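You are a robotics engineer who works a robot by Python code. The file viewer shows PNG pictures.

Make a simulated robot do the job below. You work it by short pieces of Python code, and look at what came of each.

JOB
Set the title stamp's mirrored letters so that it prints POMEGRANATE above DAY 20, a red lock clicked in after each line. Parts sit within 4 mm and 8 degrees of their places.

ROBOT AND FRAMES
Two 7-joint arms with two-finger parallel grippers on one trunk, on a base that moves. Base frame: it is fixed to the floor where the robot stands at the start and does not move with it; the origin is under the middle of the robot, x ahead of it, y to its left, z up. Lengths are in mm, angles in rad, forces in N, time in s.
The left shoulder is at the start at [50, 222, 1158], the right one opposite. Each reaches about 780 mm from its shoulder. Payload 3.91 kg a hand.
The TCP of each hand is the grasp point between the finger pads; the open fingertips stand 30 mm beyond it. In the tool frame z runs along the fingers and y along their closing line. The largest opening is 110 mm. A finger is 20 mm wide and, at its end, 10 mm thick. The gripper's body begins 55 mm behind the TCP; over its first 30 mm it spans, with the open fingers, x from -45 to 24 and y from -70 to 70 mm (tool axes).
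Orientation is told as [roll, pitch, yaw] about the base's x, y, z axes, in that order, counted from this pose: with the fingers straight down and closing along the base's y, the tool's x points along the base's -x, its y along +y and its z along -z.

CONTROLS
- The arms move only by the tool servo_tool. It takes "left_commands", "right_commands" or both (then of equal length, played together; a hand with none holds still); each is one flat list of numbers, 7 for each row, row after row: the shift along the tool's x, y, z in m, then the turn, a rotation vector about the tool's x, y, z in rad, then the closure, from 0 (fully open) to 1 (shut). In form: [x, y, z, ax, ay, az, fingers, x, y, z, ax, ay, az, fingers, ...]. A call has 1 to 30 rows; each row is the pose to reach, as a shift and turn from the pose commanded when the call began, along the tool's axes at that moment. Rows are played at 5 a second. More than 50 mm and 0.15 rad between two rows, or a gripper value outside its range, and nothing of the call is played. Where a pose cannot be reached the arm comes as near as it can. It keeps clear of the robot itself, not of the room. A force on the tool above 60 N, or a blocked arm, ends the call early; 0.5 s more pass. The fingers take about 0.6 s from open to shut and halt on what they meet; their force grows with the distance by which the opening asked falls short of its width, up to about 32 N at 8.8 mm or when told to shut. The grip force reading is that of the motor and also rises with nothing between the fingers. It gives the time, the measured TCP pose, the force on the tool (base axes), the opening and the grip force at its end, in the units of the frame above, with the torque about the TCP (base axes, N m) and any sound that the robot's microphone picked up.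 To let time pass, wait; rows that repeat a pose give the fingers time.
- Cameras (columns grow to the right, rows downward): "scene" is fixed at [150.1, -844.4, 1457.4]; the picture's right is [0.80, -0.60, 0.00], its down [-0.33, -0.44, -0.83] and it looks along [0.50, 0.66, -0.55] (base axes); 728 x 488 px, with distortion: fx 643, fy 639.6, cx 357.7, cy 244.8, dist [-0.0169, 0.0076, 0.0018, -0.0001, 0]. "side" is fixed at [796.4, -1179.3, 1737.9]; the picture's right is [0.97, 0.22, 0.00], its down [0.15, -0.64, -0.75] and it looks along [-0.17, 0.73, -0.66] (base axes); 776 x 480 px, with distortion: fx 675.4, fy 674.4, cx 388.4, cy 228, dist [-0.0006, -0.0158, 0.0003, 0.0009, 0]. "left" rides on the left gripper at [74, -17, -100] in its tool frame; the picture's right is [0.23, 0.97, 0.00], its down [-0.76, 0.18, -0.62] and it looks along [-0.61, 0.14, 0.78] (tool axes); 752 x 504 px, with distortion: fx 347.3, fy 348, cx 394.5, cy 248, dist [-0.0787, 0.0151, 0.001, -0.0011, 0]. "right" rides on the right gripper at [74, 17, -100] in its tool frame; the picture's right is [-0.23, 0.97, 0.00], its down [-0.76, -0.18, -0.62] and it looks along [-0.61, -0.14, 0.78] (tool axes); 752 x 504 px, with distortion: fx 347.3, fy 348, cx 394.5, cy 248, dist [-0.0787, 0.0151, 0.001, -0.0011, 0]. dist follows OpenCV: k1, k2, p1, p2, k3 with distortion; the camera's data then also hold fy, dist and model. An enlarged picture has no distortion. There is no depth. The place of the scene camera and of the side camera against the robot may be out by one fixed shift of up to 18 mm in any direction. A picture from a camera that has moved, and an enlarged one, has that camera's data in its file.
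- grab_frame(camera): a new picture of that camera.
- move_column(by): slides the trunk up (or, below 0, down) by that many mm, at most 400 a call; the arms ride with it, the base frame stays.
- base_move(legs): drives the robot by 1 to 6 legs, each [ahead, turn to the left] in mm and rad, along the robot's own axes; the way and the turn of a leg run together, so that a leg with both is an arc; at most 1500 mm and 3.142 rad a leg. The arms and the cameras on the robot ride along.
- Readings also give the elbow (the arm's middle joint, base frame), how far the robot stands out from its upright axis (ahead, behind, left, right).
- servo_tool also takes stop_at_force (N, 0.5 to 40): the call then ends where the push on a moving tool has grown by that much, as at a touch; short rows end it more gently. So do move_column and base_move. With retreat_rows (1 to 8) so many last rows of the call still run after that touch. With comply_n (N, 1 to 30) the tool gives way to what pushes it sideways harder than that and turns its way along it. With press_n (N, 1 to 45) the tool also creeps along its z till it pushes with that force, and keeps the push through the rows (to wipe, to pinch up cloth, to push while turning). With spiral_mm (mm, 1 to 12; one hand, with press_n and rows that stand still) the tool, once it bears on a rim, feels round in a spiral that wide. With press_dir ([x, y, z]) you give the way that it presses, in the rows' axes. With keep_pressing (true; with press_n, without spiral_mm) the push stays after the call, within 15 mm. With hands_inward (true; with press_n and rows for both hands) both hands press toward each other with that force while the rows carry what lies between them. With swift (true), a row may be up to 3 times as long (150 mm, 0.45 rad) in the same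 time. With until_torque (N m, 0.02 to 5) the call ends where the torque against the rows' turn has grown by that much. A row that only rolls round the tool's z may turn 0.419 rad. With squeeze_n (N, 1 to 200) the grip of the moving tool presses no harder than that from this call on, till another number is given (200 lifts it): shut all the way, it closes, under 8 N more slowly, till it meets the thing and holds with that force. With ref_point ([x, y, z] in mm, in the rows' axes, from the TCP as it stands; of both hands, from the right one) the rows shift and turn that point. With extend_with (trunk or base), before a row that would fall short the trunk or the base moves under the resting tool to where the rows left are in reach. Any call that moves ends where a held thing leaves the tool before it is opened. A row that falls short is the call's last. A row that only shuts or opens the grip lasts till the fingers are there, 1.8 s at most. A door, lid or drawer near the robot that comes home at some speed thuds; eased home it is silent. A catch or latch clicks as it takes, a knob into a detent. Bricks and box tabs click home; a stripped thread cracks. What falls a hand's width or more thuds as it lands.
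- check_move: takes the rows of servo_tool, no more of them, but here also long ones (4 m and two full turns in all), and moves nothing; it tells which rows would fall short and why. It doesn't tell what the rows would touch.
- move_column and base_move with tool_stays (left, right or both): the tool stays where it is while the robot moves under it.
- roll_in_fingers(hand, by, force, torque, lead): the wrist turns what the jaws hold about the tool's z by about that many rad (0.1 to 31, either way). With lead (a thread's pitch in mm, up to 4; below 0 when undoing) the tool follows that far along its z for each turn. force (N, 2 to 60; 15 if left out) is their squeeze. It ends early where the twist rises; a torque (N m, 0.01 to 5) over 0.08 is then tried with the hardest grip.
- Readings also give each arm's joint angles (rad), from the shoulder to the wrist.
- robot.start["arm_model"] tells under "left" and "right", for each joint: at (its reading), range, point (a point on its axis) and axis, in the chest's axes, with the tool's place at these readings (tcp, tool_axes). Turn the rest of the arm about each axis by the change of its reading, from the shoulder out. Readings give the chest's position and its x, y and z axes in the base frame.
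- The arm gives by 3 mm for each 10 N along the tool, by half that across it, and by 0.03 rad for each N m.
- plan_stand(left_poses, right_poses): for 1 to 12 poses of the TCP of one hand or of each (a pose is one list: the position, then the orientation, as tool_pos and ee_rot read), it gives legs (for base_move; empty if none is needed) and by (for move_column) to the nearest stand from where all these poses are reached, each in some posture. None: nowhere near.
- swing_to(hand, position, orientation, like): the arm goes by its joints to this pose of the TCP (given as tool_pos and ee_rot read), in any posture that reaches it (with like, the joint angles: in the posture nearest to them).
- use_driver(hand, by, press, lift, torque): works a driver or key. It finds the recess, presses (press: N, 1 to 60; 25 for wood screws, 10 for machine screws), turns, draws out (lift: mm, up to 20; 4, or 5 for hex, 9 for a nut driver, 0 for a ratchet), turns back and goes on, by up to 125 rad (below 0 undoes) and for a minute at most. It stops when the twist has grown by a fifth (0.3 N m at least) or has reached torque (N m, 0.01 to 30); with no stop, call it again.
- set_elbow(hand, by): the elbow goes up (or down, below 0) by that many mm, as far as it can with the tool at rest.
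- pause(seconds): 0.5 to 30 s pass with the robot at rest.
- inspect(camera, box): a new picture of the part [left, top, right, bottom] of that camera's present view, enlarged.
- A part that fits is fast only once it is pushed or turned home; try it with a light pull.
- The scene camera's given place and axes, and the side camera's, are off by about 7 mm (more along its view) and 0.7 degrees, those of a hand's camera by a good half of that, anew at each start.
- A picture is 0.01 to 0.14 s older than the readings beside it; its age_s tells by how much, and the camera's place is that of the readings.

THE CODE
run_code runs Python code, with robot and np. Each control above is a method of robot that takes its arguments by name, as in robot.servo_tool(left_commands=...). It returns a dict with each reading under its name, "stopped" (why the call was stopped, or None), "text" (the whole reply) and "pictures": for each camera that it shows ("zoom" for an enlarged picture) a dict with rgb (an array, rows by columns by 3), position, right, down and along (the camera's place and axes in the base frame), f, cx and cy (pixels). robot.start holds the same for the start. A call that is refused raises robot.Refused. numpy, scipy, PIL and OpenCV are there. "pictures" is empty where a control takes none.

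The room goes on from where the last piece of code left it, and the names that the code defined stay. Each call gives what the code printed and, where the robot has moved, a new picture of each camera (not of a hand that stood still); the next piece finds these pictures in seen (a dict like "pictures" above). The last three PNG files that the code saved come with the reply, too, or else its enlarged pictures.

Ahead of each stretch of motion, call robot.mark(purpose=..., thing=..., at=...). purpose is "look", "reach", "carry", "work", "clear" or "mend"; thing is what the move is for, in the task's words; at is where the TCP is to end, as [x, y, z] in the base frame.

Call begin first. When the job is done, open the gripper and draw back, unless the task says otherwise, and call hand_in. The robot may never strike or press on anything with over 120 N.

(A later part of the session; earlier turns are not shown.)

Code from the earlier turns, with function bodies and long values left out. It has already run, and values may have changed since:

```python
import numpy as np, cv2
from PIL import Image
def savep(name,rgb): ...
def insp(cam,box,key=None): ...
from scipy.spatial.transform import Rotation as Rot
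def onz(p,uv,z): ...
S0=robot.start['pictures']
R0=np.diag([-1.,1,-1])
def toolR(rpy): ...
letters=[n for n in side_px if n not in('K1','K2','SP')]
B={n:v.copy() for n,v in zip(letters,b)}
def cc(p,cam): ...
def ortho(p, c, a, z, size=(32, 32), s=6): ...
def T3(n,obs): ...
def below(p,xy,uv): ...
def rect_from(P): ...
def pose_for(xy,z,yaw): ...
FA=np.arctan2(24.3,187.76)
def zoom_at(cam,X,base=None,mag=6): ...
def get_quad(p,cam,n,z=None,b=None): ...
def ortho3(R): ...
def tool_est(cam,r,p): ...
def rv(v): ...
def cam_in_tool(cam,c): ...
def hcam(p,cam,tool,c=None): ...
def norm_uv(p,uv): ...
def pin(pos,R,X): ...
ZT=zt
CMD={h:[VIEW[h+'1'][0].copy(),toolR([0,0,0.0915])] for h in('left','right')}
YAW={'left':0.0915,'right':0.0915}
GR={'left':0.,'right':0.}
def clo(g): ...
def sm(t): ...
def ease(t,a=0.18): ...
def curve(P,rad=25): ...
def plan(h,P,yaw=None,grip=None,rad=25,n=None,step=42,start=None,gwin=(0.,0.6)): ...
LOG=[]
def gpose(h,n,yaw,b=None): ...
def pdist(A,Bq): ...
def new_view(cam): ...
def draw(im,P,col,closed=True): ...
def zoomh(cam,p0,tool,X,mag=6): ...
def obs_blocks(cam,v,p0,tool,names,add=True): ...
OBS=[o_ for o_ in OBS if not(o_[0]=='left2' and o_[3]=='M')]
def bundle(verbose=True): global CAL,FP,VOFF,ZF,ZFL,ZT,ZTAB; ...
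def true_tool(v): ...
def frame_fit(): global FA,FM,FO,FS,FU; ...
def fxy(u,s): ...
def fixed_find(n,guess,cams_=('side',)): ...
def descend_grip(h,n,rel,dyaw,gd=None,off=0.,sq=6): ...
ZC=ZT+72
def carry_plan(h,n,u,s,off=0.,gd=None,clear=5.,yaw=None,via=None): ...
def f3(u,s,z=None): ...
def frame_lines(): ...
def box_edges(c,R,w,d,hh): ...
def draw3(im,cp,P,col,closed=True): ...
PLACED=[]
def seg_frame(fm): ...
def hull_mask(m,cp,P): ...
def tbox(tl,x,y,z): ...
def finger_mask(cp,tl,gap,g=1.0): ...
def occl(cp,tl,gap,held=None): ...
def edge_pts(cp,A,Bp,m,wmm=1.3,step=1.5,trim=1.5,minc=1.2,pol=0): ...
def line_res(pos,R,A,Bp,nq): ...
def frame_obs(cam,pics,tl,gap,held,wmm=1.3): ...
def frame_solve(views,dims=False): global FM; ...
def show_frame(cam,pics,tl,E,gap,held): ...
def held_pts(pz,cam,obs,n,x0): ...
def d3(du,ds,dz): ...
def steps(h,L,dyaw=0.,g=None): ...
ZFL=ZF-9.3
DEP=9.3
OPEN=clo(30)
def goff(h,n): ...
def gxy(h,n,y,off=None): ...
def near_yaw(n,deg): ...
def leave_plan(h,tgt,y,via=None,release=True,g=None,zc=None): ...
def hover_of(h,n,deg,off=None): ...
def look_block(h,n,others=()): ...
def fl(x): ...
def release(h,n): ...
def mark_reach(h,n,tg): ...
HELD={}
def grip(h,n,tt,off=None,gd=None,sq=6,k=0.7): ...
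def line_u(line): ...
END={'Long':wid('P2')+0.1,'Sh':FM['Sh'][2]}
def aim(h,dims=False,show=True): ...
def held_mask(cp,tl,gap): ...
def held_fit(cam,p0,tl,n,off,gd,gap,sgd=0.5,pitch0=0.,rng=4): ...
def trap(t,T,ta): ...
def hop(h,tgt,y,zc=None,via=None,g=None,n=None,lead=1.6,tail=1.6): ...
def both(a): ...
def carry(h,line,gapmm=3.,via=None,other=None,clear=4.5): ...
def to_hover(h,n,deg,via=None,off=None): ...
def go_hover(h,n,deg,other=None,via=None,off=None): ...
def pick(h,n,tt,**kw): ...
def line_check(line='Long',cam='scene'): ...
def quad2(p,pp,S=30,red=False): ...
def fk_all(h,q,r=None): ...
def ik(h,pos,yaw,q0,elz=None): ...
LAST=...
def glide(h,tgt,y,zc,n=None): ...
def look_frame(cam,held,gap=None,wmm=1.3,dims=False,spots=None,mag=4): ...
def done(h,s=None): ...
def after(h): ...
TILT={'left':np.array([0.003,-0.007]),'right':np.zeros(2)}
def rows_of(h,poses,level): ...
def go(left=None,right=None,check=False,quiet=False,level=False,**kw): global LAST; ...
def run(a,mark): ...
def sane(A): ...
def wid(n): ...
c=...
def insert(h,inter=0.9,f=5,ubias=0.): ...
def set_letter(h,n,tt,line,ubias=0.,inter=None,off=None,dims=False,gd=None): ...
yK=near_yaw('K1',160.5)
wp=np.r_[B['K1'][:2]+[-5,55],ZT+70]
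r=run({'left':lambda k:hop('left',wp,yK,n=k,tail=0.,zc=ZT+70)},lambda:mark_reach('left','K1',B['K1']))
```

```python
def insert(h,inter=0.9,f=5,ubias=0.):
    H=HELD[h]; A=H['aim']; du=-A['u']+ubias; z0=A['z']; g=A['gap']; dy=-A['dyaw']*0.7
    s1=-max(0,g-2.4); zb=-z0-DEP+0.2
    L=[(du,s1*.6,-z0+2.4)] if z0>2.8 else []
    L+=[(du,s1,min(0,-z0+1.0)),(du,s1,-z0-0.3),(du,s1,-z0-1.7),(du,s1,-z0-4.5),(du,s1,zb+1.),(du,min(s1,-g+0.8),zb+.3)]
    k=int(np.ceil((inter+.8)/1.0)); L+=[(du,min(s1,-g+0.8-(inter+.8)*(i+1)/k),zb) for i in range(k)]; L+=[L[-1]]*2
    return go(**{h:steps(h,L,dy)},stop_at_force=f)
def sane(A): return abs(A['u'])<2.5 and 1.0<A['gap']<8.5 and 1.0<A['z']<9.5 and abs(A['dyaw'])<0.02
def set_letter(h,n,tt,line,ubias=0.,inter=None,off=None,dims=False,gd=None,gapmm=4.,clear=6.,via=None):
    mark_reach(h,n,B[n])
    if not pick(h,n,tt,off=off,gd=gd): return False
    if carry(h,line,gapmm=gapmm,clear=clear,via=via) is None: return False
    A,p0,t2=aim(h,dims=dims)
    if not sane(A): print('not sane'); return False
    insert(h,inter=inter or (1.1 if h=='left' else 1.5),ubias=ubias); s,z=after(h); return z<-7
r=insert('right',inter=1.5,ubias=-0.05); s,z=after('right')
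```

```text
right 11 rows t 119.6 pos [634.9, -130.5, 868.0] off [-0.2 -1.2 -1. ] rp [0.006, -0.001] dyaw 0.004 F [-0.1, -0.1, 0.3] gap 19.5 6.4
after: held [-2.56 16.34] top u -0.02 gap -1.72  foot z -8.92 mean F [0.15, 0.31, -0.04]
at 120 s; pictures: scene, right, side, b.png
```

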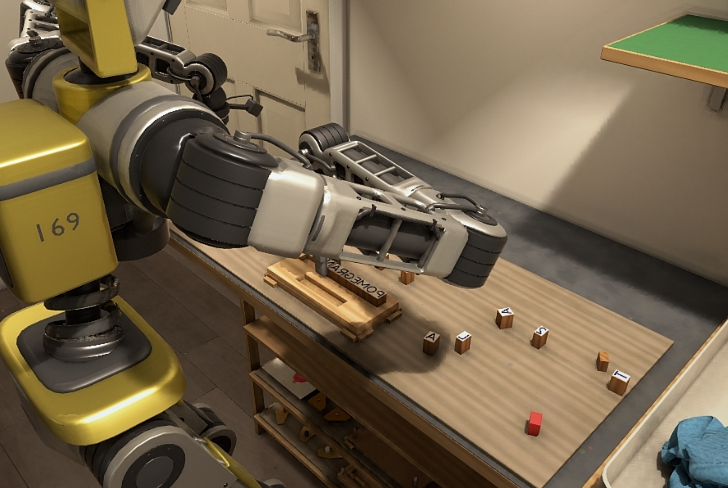

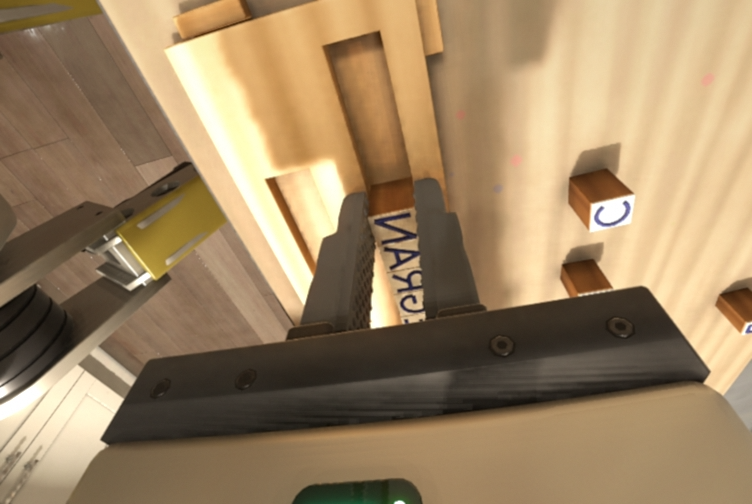

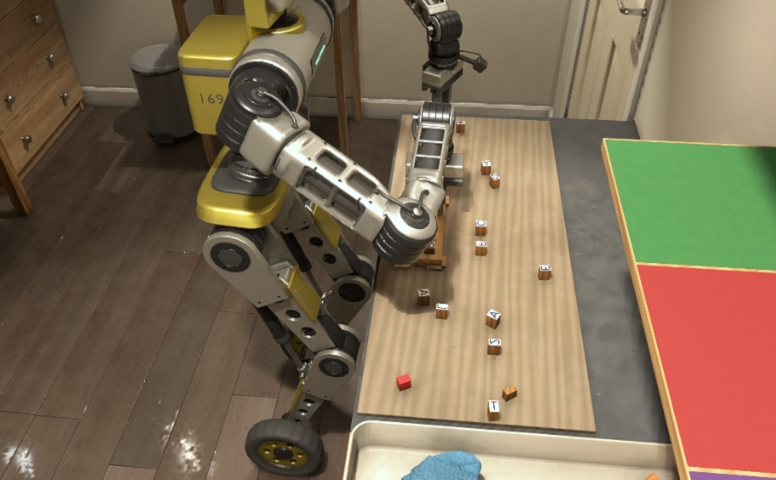

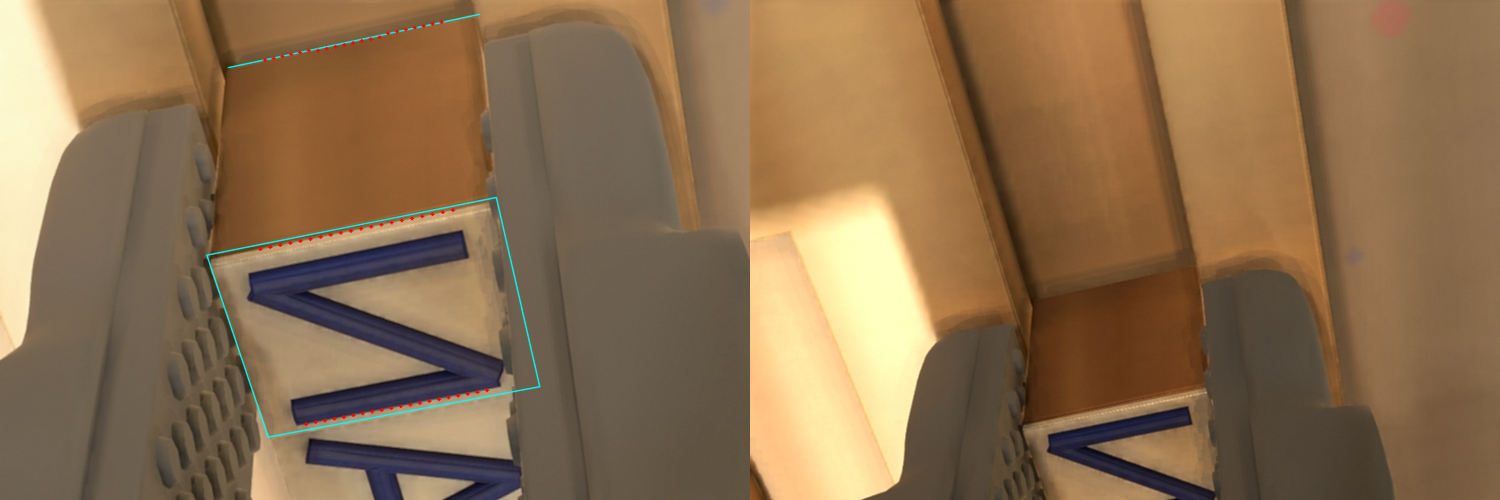

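```python
done('right')
r=go_hover('right','A2',-70.8)
if r:
    print(r['right_joint angles'],r['right_elbow'])
    tt=look_block('right','A2',['L'])
    p,im=line_check(); p_,im2=line_check(cam='side'); savep('s.png',np.hstack([im[:480],im2[:480]]))
```

```text
right 9 rows t 122.5 pos [659.4, -357.4, 894.9] off [ 1.1 -3.  -0.9] rp [0.001, -0.003] dyaw -0.001 F [-0.2, 0.2, -0.6] gap 29.3 0.1
[1.082, 1.187, -1.311, 2.225, -1.834, 1.524, -0.792] [513.8, -603.7, 1103.9]
A2 in tool [ 0.91  0.75 58.06] actual-cmd [-0.02 -3.54 -1.65] voff [-0.33 -1.13 -0.47] ZT 836.07
at 122 s; pictures: scene, right, side, a.png, s.png
```

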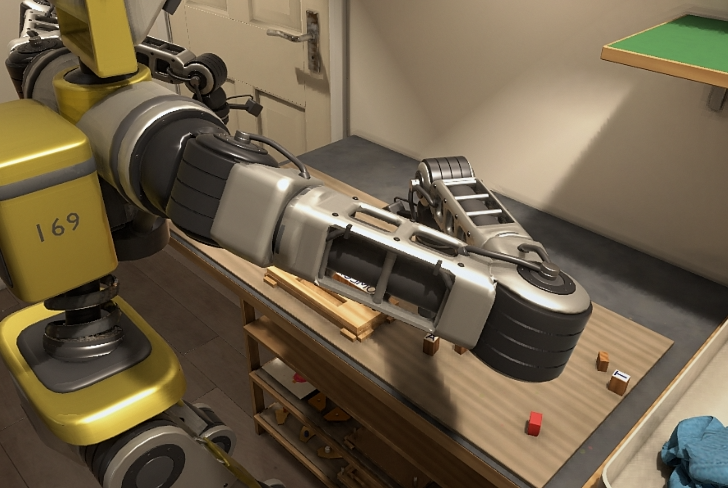

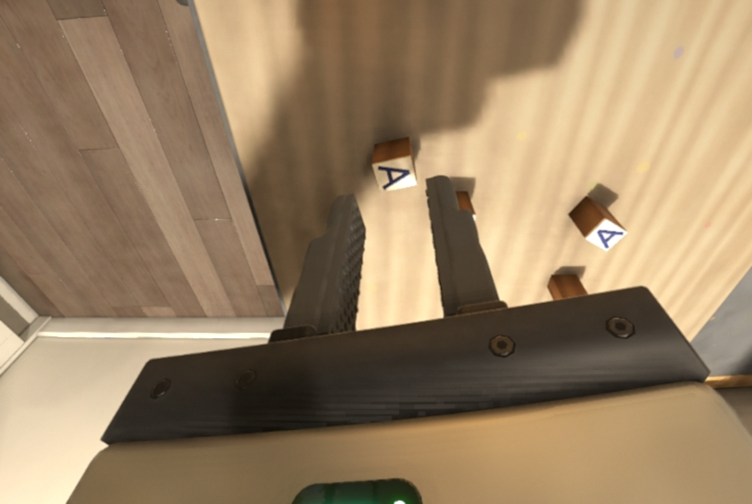

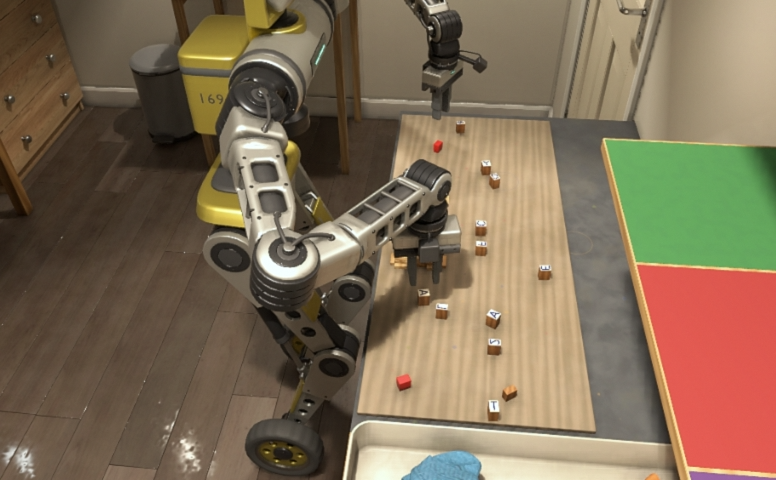

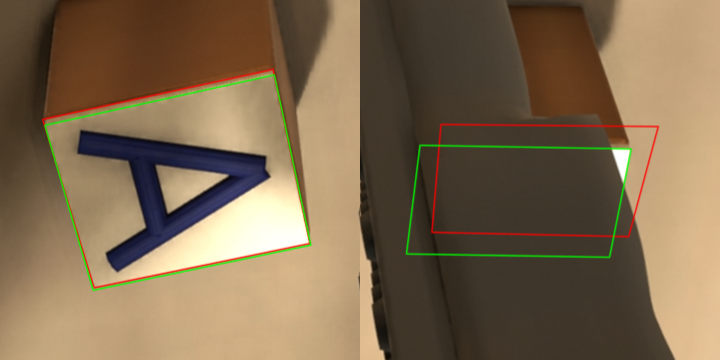

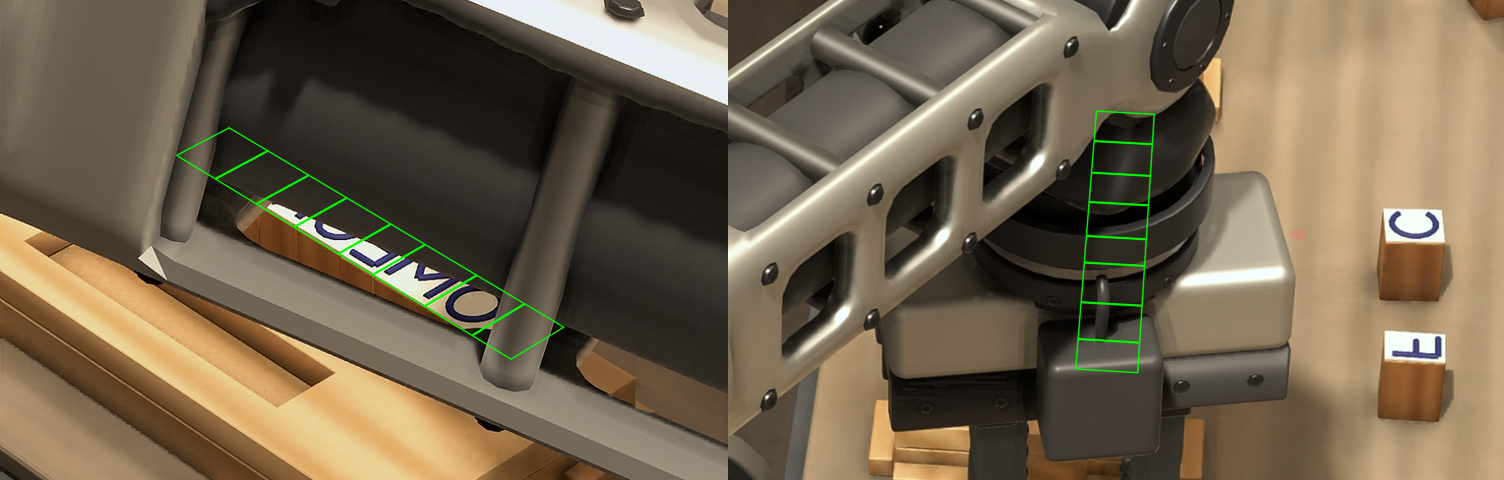

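```python
bad=OBS.pop(); print(bad[3]); v=bad[0]; bundle(False); bundle(False); frame_fit(); tt=true_tool(v); print(ZT,tt[0]-CMD['right'][0])
def rebase(h,d): CMD[h][0]=CMD[h][0]+np.array(d,float)
rebase('right',[0.3,-1.6,-1.2]); rebase('left',[0,0,-1.2])
END['Long']-=0.8
ok=set_letter('right','A2',tt,'Long',inter=1.2)
```

```text
L
835.80775794144 [ 0.4  -2.75 -1.31]
right 6 rows t 124.8 pos [659.0, -355.7, 850.9] off [ 0.7 -2.1 -1. ] rp [0.004, -0.004] dyaw 0.008 F [0.3, 0.4, -0.5] gap 19.6 8.1
held: planned -2.41 15.24 seen [-1.16 15.33] [-1.17 -0.16]
right 11 rows t 127.5 pos [634.1, -112.1, 879.8] off [ 1.1 -0.9 -0.6] rp [0.004, 0.002] dyaw -0.000 F [0.4, -0.3, 0.3] gap 19.6 8.1
A2 held [-1.1  15.17] [-0.7  -0.16] | u 1.29 gap 3.31 z 4.50 dyaw 0.08 | voff [ 0.04  0.5  -0.58] [ 0.59 -0.46  1.27] act-cmd [ 1.14 -0.35 -1.62] {'T1': 50, 'Long0': 57, 'Long1': 38, 'Sh1': 12, 'Sh3': 20, 'T0': 46, 'Sh0': 17, 'T3': 38, 'Long3': 12}
right 11 rows t 129.8 pos [632.7, -115.3, 866.6] off [ 0.4  0.5 -0.2] rp [0.004, 0.003] dyaw 0.001 F [0.2, 0.4, -0.2] gap 19.6 8.0
after: held [-1.07 15.18] top u -0.76 gap -0.66  foot z -8.78 mean F [0.0, 0.86, -0.1]
at 130 s; pictures: scene, right, side, g.png, a.png, b.png
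```

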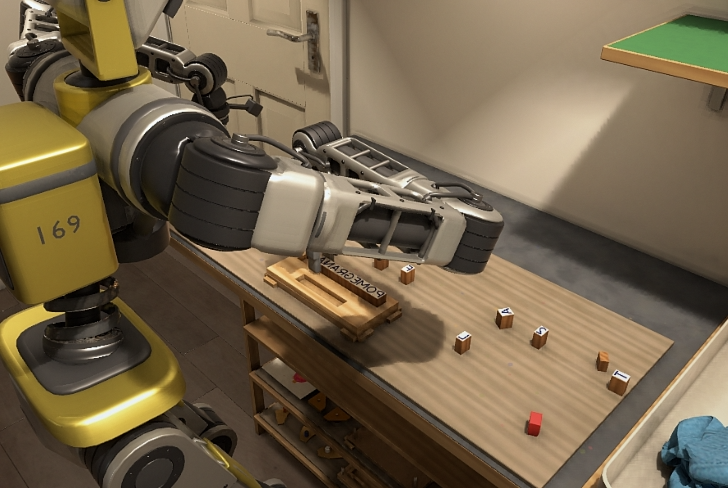

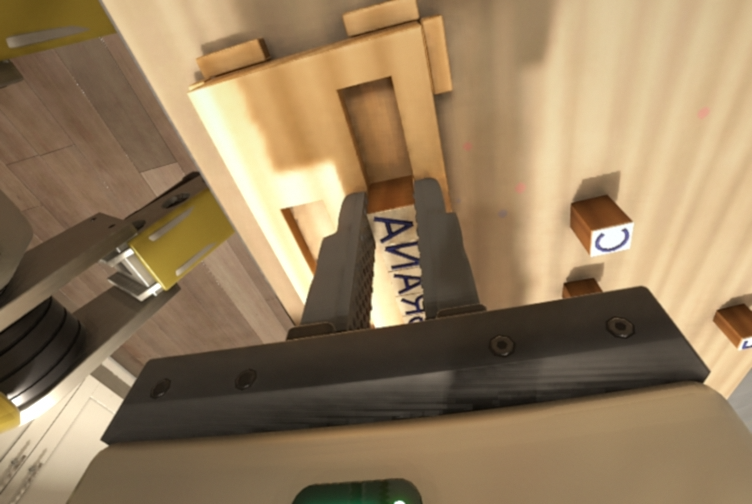

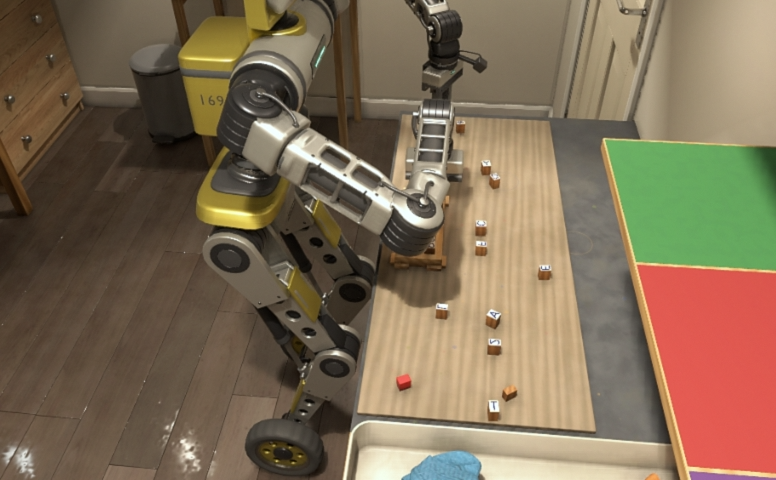

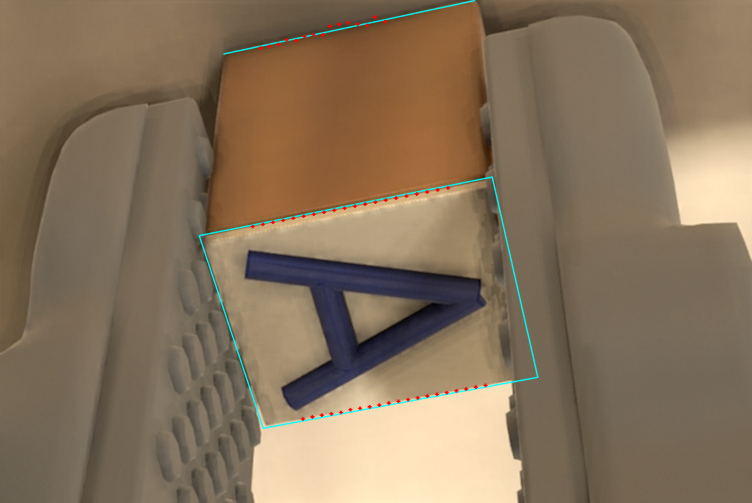

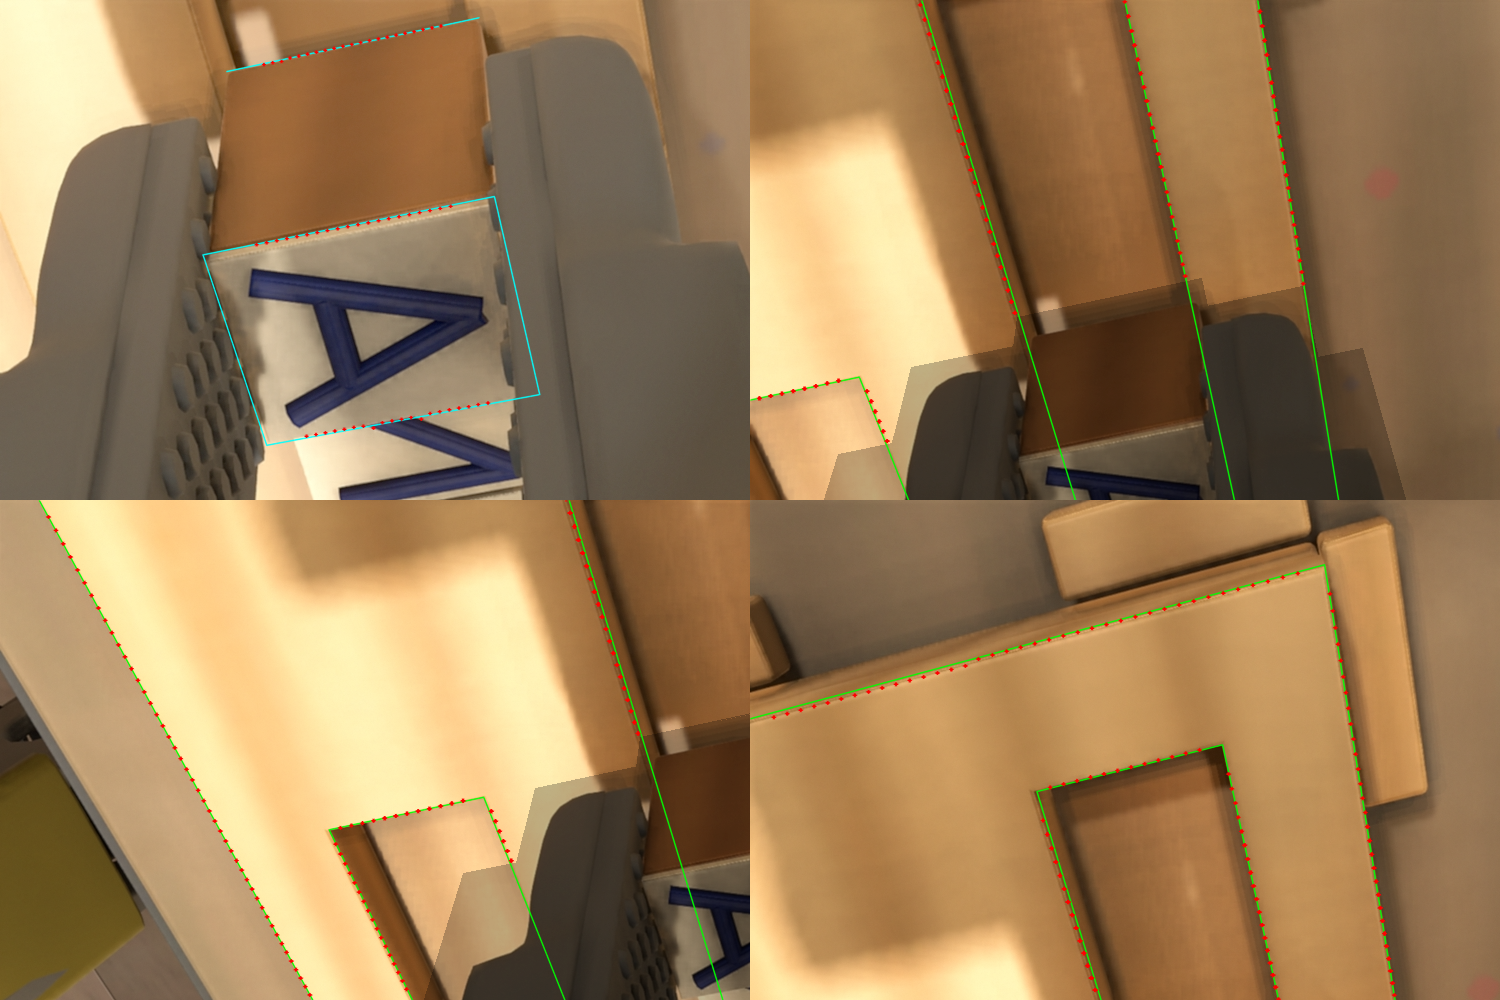

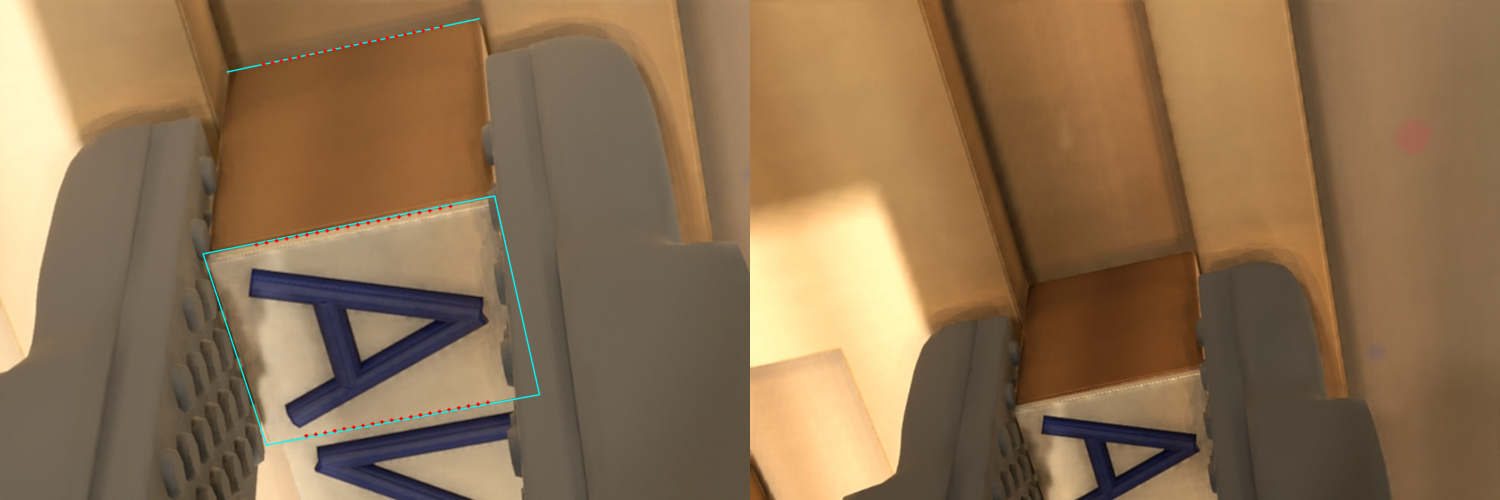

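```python
print(LAST['right_joint angles'],LAST['right_elbow'])
def chk(h,wps):
    """wps: (pos,yaw) list; long test rows"""
    p0,y0=CMD[h][0],YAW[h]; pl=[]
    for p,y in wps:
        k=int(max(1,np.ceil(abs(y-y0)/0.9),np.ceil(np.linalg.norm(p-p0)/150)))
        pl+=[(p0+(p-p0)*(i+1)/k,y0+(y-y0)*(i+1)/k,OPEN) for i in range(k)]; p0,y0=np.array(p,float),y
    r=robot.check_move(**{h+'_commands':rows_of(h,pl,False)}); print(len(pl),r['text'])
up=np.r_[CMD['right'][0][:2],910]; slotT=np.r_[fxy(0,155),910]
for gy,py in((-347.9,-82.6),(12.1,-82.6),(-167.9,-262.6)):
    gy,py=np.radians([gy,py]); T_=B['T'][:2]
    chk('right',[(up,YAW['right']),(np.r_[T_,900],gy),(np.r_[T_,851],gy),(np.r_[T_,910],gy),(slotT,py),(slotT-[0,0,45],py)])
```

```text
[1.152, 0.339, -1.496, 1.951, -1.965, 1.648, -0.03] [642.6, -403.6, 1039.5]
16 every row is in reach
12 right hand would fall short: row 5, 6, 7 (row 5: joint 7 at its end (1 is at the shoulder); short by 20.0 mm and 0.07 rad; another posture of the arm reaches the last pose; with extend_with the robot looks for a place from which the rows are in reach)
12 every row is in reach
at 130 s; pictures: scene, side
```

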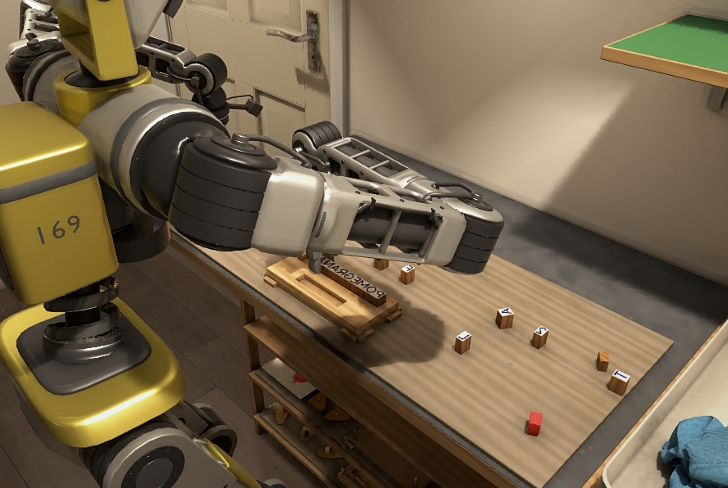

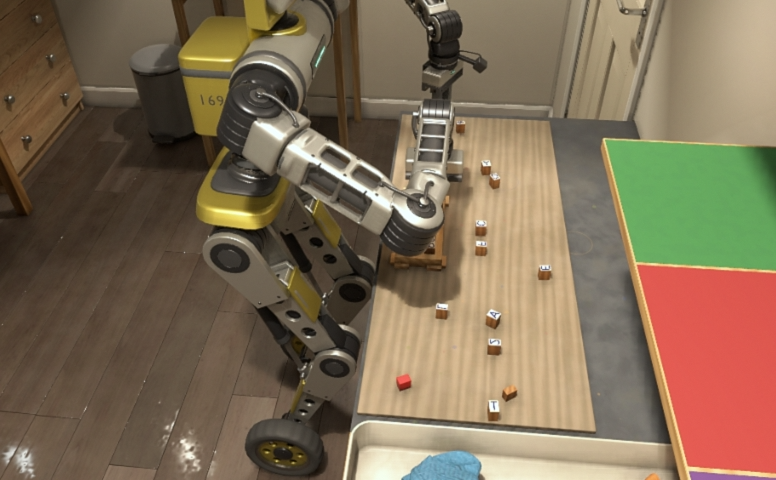

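```python
pa=insp('scene',[560,300,728,488]); pb=insp('side',[340,370,600,480])
savep('a.png',pa['rgb']); savep('b.png',pb['rgb'])
```

```text
at 130 s; pictures: a.png, b.png
```

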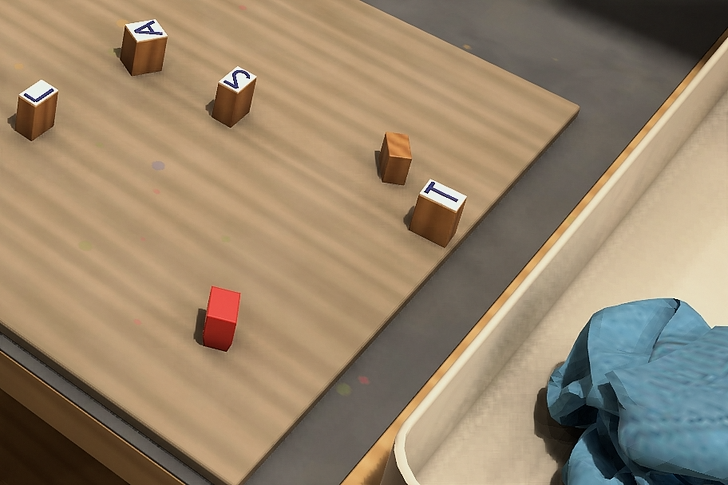

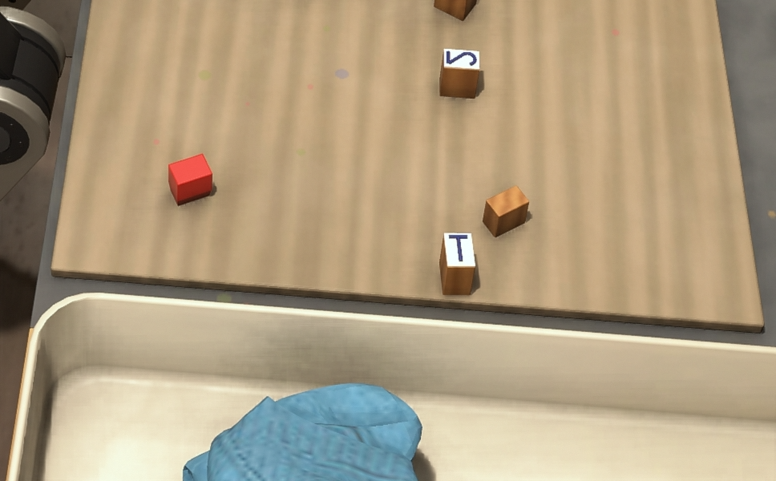

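```python
for z in(850,870,890,910,930):
    A_=onz(cc(pa,'scene'),[(408,425),(724,52)],z); B_=onz(cc(pb,'side'),[(100,297),(770,351)],z)
    f_=lambda P,x:P[0,1]+(x-P[0,0])*(P[1,1]-P[0,1])/(P[1,0]-P[0,0])
    print(z,round(f_(A_,810),1),round(f_(B_,810),1),round(f_(A_,665),1))
```

```text
850 -628.9 -621.1 -646.8
870 -633.7 -633.8 -651.5
890 -638.4 -646.6 -656.3
910 -643.2 -659.3 -661.1
930 -648.0 -672.0 -665.8
at 130 s; pictures: none, as the robot has not moved
```

```python
def hop(h,tgt,y,zc=None,via=None,g=None,n=None,lead=1.6,tail=1.6):
    c0=CMD[h][0]; tgt=np.array(tgt,float); y0=YAW[h]; g0=GR[h]; g=g0 if g is None else g
    zc=ZC+4 if zc is None else zc; wmax=0.147 if abs(y-y0)<3.3 else 0.25
    out,sl=curve([np.r_[c0[:2],0]]+[np.r_[v_[:2],0] for v_ in(via or [])]+[np.r_[tgt[:2],0]],80)
    if wmax>.2 and tail>0: tail=2.4
    nn=int(np.ceil(max(sl[-1]/44,abs(y-y0)/wmax,0.5)+2.2+lead+tail-.3)); nn=max(nn,n or 0)
    while True:
        pl=[]
        for t in range(1,nn+1):
            e=trap(t-lead,nn-lead-tail,2.2 if wmax<.2 else 3.2); xy=[np.interp(e*sl[-1],sl,out[:,k]) for k in(0,1)]
            za=max(zc,c0[2]); zb=max(zc,tgt[2])
            z=c0[2]+(za-c0[2])*sm(t/3)+(zb-za)*e-(zb-tgt[2])*sm((t-(nn-3))/3)
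            pl.append((np.r_[xy,z],y0+(y-y0)*e,g0+(g-g0)*float(sm((t-2)/4))))
        P=np.array([c0]+[p[0] for p in pl]); Y=np.array([y0]+[p[1] for p in pl])
        if np.linalg.norm(np.diff(P,axis=0),axis=1).max()<48 and np.abs(np.diff(Y)).max()<wmax+.0015: return pl
        nn+=1
def run(a,mark):
    a=both(a); rc=go(**a,check=True,level=True)
    if 'every row' not in rc['text']: return None
    sw=any(np.abs(np.diff([YAW[h]]+[p[1] for p in pl])).max()>0.1495 for h,pl in a.items())
    mark(); return go(**a,level=True,**({'swift':True} if sw else {}))
_ins=insert
def insert(h,inter=0.9,f=5,ubias=0.):
    return _ins(h,inter,f,ubias+0.25*HELD[h]['aim']['u'])
END['Long']-=0.4
done('right')
r=go_hover('right','T',-347.9)
if r:
    print(r['right_joint angles'],r['right_elbow'])
    tt=look_block('right','T',[])
```

```text
right 24 rows t 135.8 pos [806.7, -568.8, 896.4] off [ 2.1 -0.8  0.6] rp [0.0, -0.003] dyaw 0.005 F [0.1, 0.3, -0.6] gap 30.2 0.0
[0.691, 0.955, -0.379, 1.307, -2.138, 1.801, 3.014] [522.4, -575.4, 1027.7]
T in tool [-1.49 -0.2  60.23] actual-cmd [1.67 0.55 0.23] voff [ 0.14 -0.01 -0.13] ZT 835.81
at 136 s; pictures: scene, right, side, a.png
```

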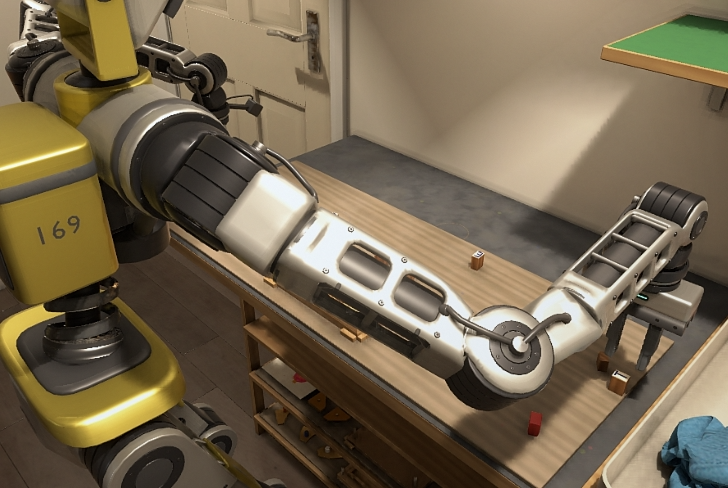

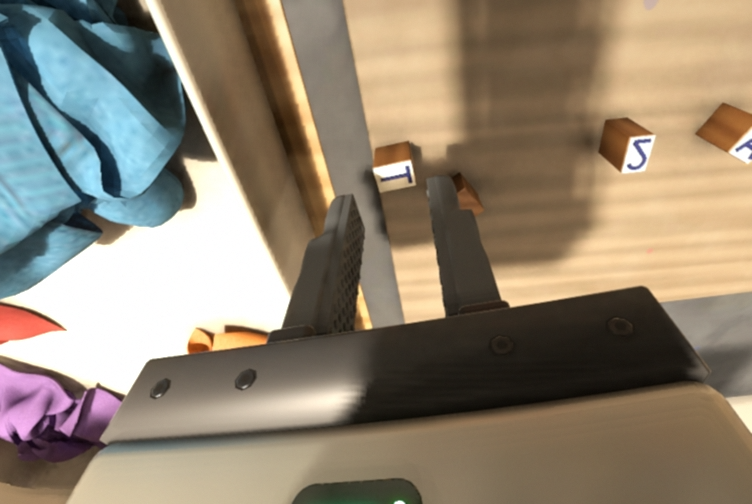

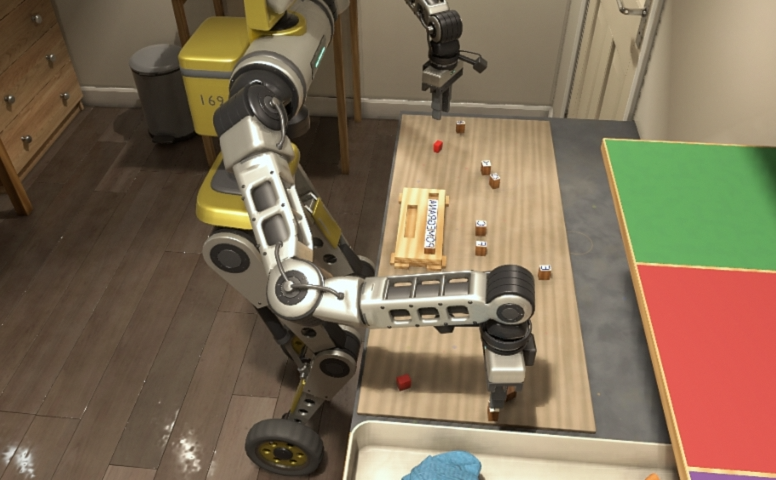

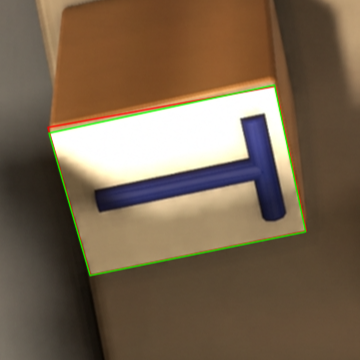

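```python
def ortho_line(cam,z,s0=-20,s1=210,u0=-70,u1=28,sc=6,mag=5):
    p=zoom_at(cam,f3((u0+u1)/2,(s0+s1)/2,z),base=S0[cam],mag=mag); cp=cc(p,cam)
    im=ortho(cp,fxy((u0+u1)/2,(s0+s1)/2),FA,z,size=(s1-s0,u1-u0),s=sc)
    X=lambda u,s:((s1-s)*sc,(u1-u)*sc)
    return im,X
im,X=ortho_line('side',ZFL+26.6)
for n,u,s in PLACED:
    for e in(-1,1): a=X(u+11,s+e*wid(n)/2); b_=X(u+15,s+e*wid(n)/2); cv2.line(im,tuple(np.round(a).astype(int)),tuple(np.round(b_).astype(int)),(0,255,0),1)
savep('a.png',im); print(END,[(n,round(s,1)) for n,u,s in PLACED],FM['Long'][3]-END['Long']-wid('T')-wid('E2'))
c0=CMD['right'][0]; go(right=plan('right',[c0-[0,0,45]],n=4),check=True)['text']
```

```text
{'Long': np.float64(144.89525021954583), 'Sh': np.float64(43.28228752810927)} [('P2', np.float64(7.2)), ('O', np.float64(23.1)), ('M', np.float64(41.6)), ('E1', np.float64(57.9)), ('G', np.float64(73.1)), ('R', np.float64(89.3)), ('A1', np.float64(105.1)), ('N', np.float64(121.4)), ('A2', np.float64(136.6))] 16.136932037155045
at 136 s; pictures: scene, side, a.png
```

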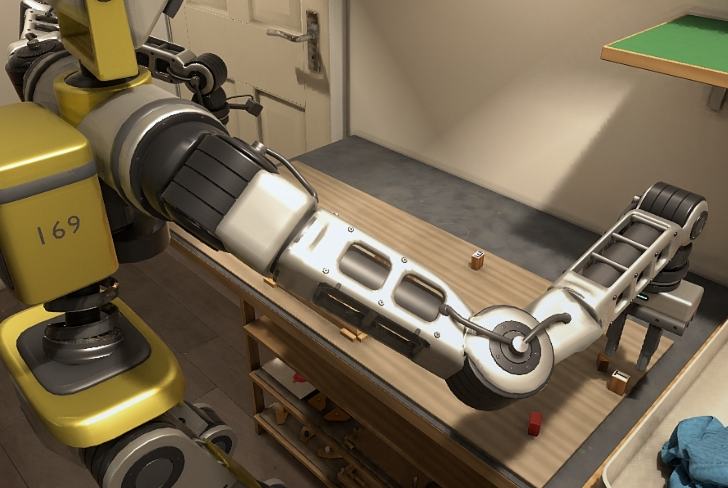

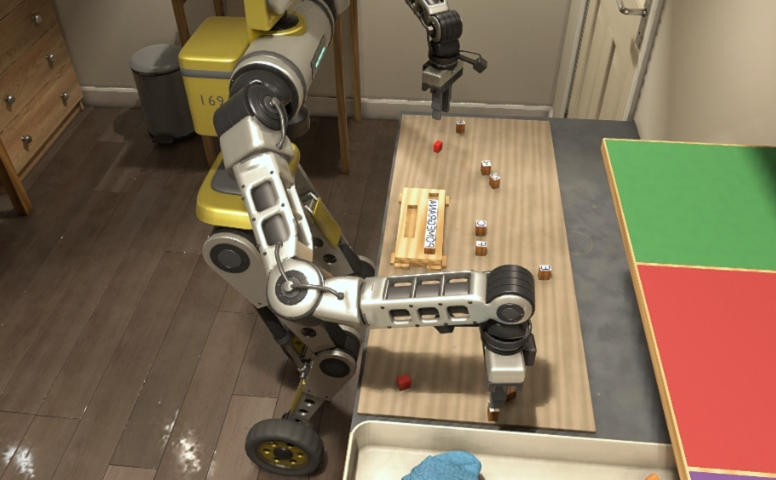

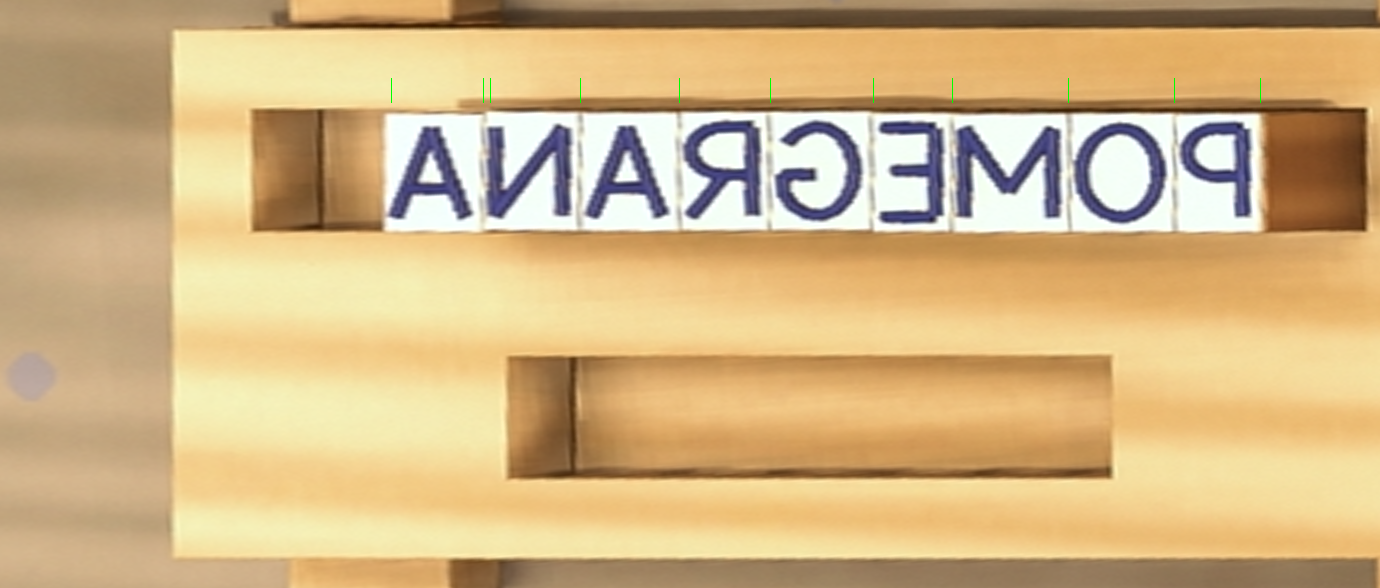

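```python
PLACED[-1]=('A2',0,145.95-wid('A2')/2); END['Long']=145.95
rc=go(right=plan('right',[c0-[0,0,45]],n=4),check=True); print(rc['text'])
if 'every row' in rc['text']: ok=set_letter('right','T',tt,'Long',inter=2.1,gapmm=3.5,dims=True); print(FM)
```

```text
every row is in reach
right 6 rows t 138.6 pos [803.9, -568.5, 853.0] off [ 0.5 -0.2  1.4] rp [0.0, -0.003] dyaw 0.001 F [-0.5, -0.4, -0.2] gap 19.7 6.4
held: planned -3.45 16.53 seen [-3.46 16.18] [-0.49 -0.06]
right 26 rows t 144.3 pos [630.3, -92.7, 880.6] off [-0.4  0.6 -0.9] rp [0.008, 0.0] dyaw 0.004 F [-0.7, -0.8, 0.3] gap 19.7 7.5
T held [-3.51 16.23] [-0.57  0.13] | u 0.57 gap 3.47 z 5.62 dyaw 0.15 | voff [ 1.06  0.56 -0.18] [ 0.36 -0.2  -1.26] act-cmd [ 0.19  0.29 -0.5 ] {'T1': 60, 'T3': 75, 'Long0': 45, 'Long1': 30, 'Long3': 36, 'T0': 40, 'Sh0': 5, 'Sh3': 5}
right 12 rows t 146.8 pos [631.8, -98.7, 866.7] off [ 0.8  0.2 -0.1] rp [0.008, 0.0] dyaw 0.006 F [0.1, 0.5, -0.4] gap 19.7 6.7
after: held [-3.41 16.1 ] top u 0.21 gap -1.51  foot z -8.50 mean F [-0.55, 1.36, 0.04]
{'T': array([-66.25,  24.05, -13.2 , 202.59]), 'Long': array([-10.47,  10.47,  -0.  , 189.22]), 'Sh': array([-52.67, -31.66,  43.47, 145.82])}
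at 147 s; pictures: scene, right, side, g.png, a.png, b.png
```

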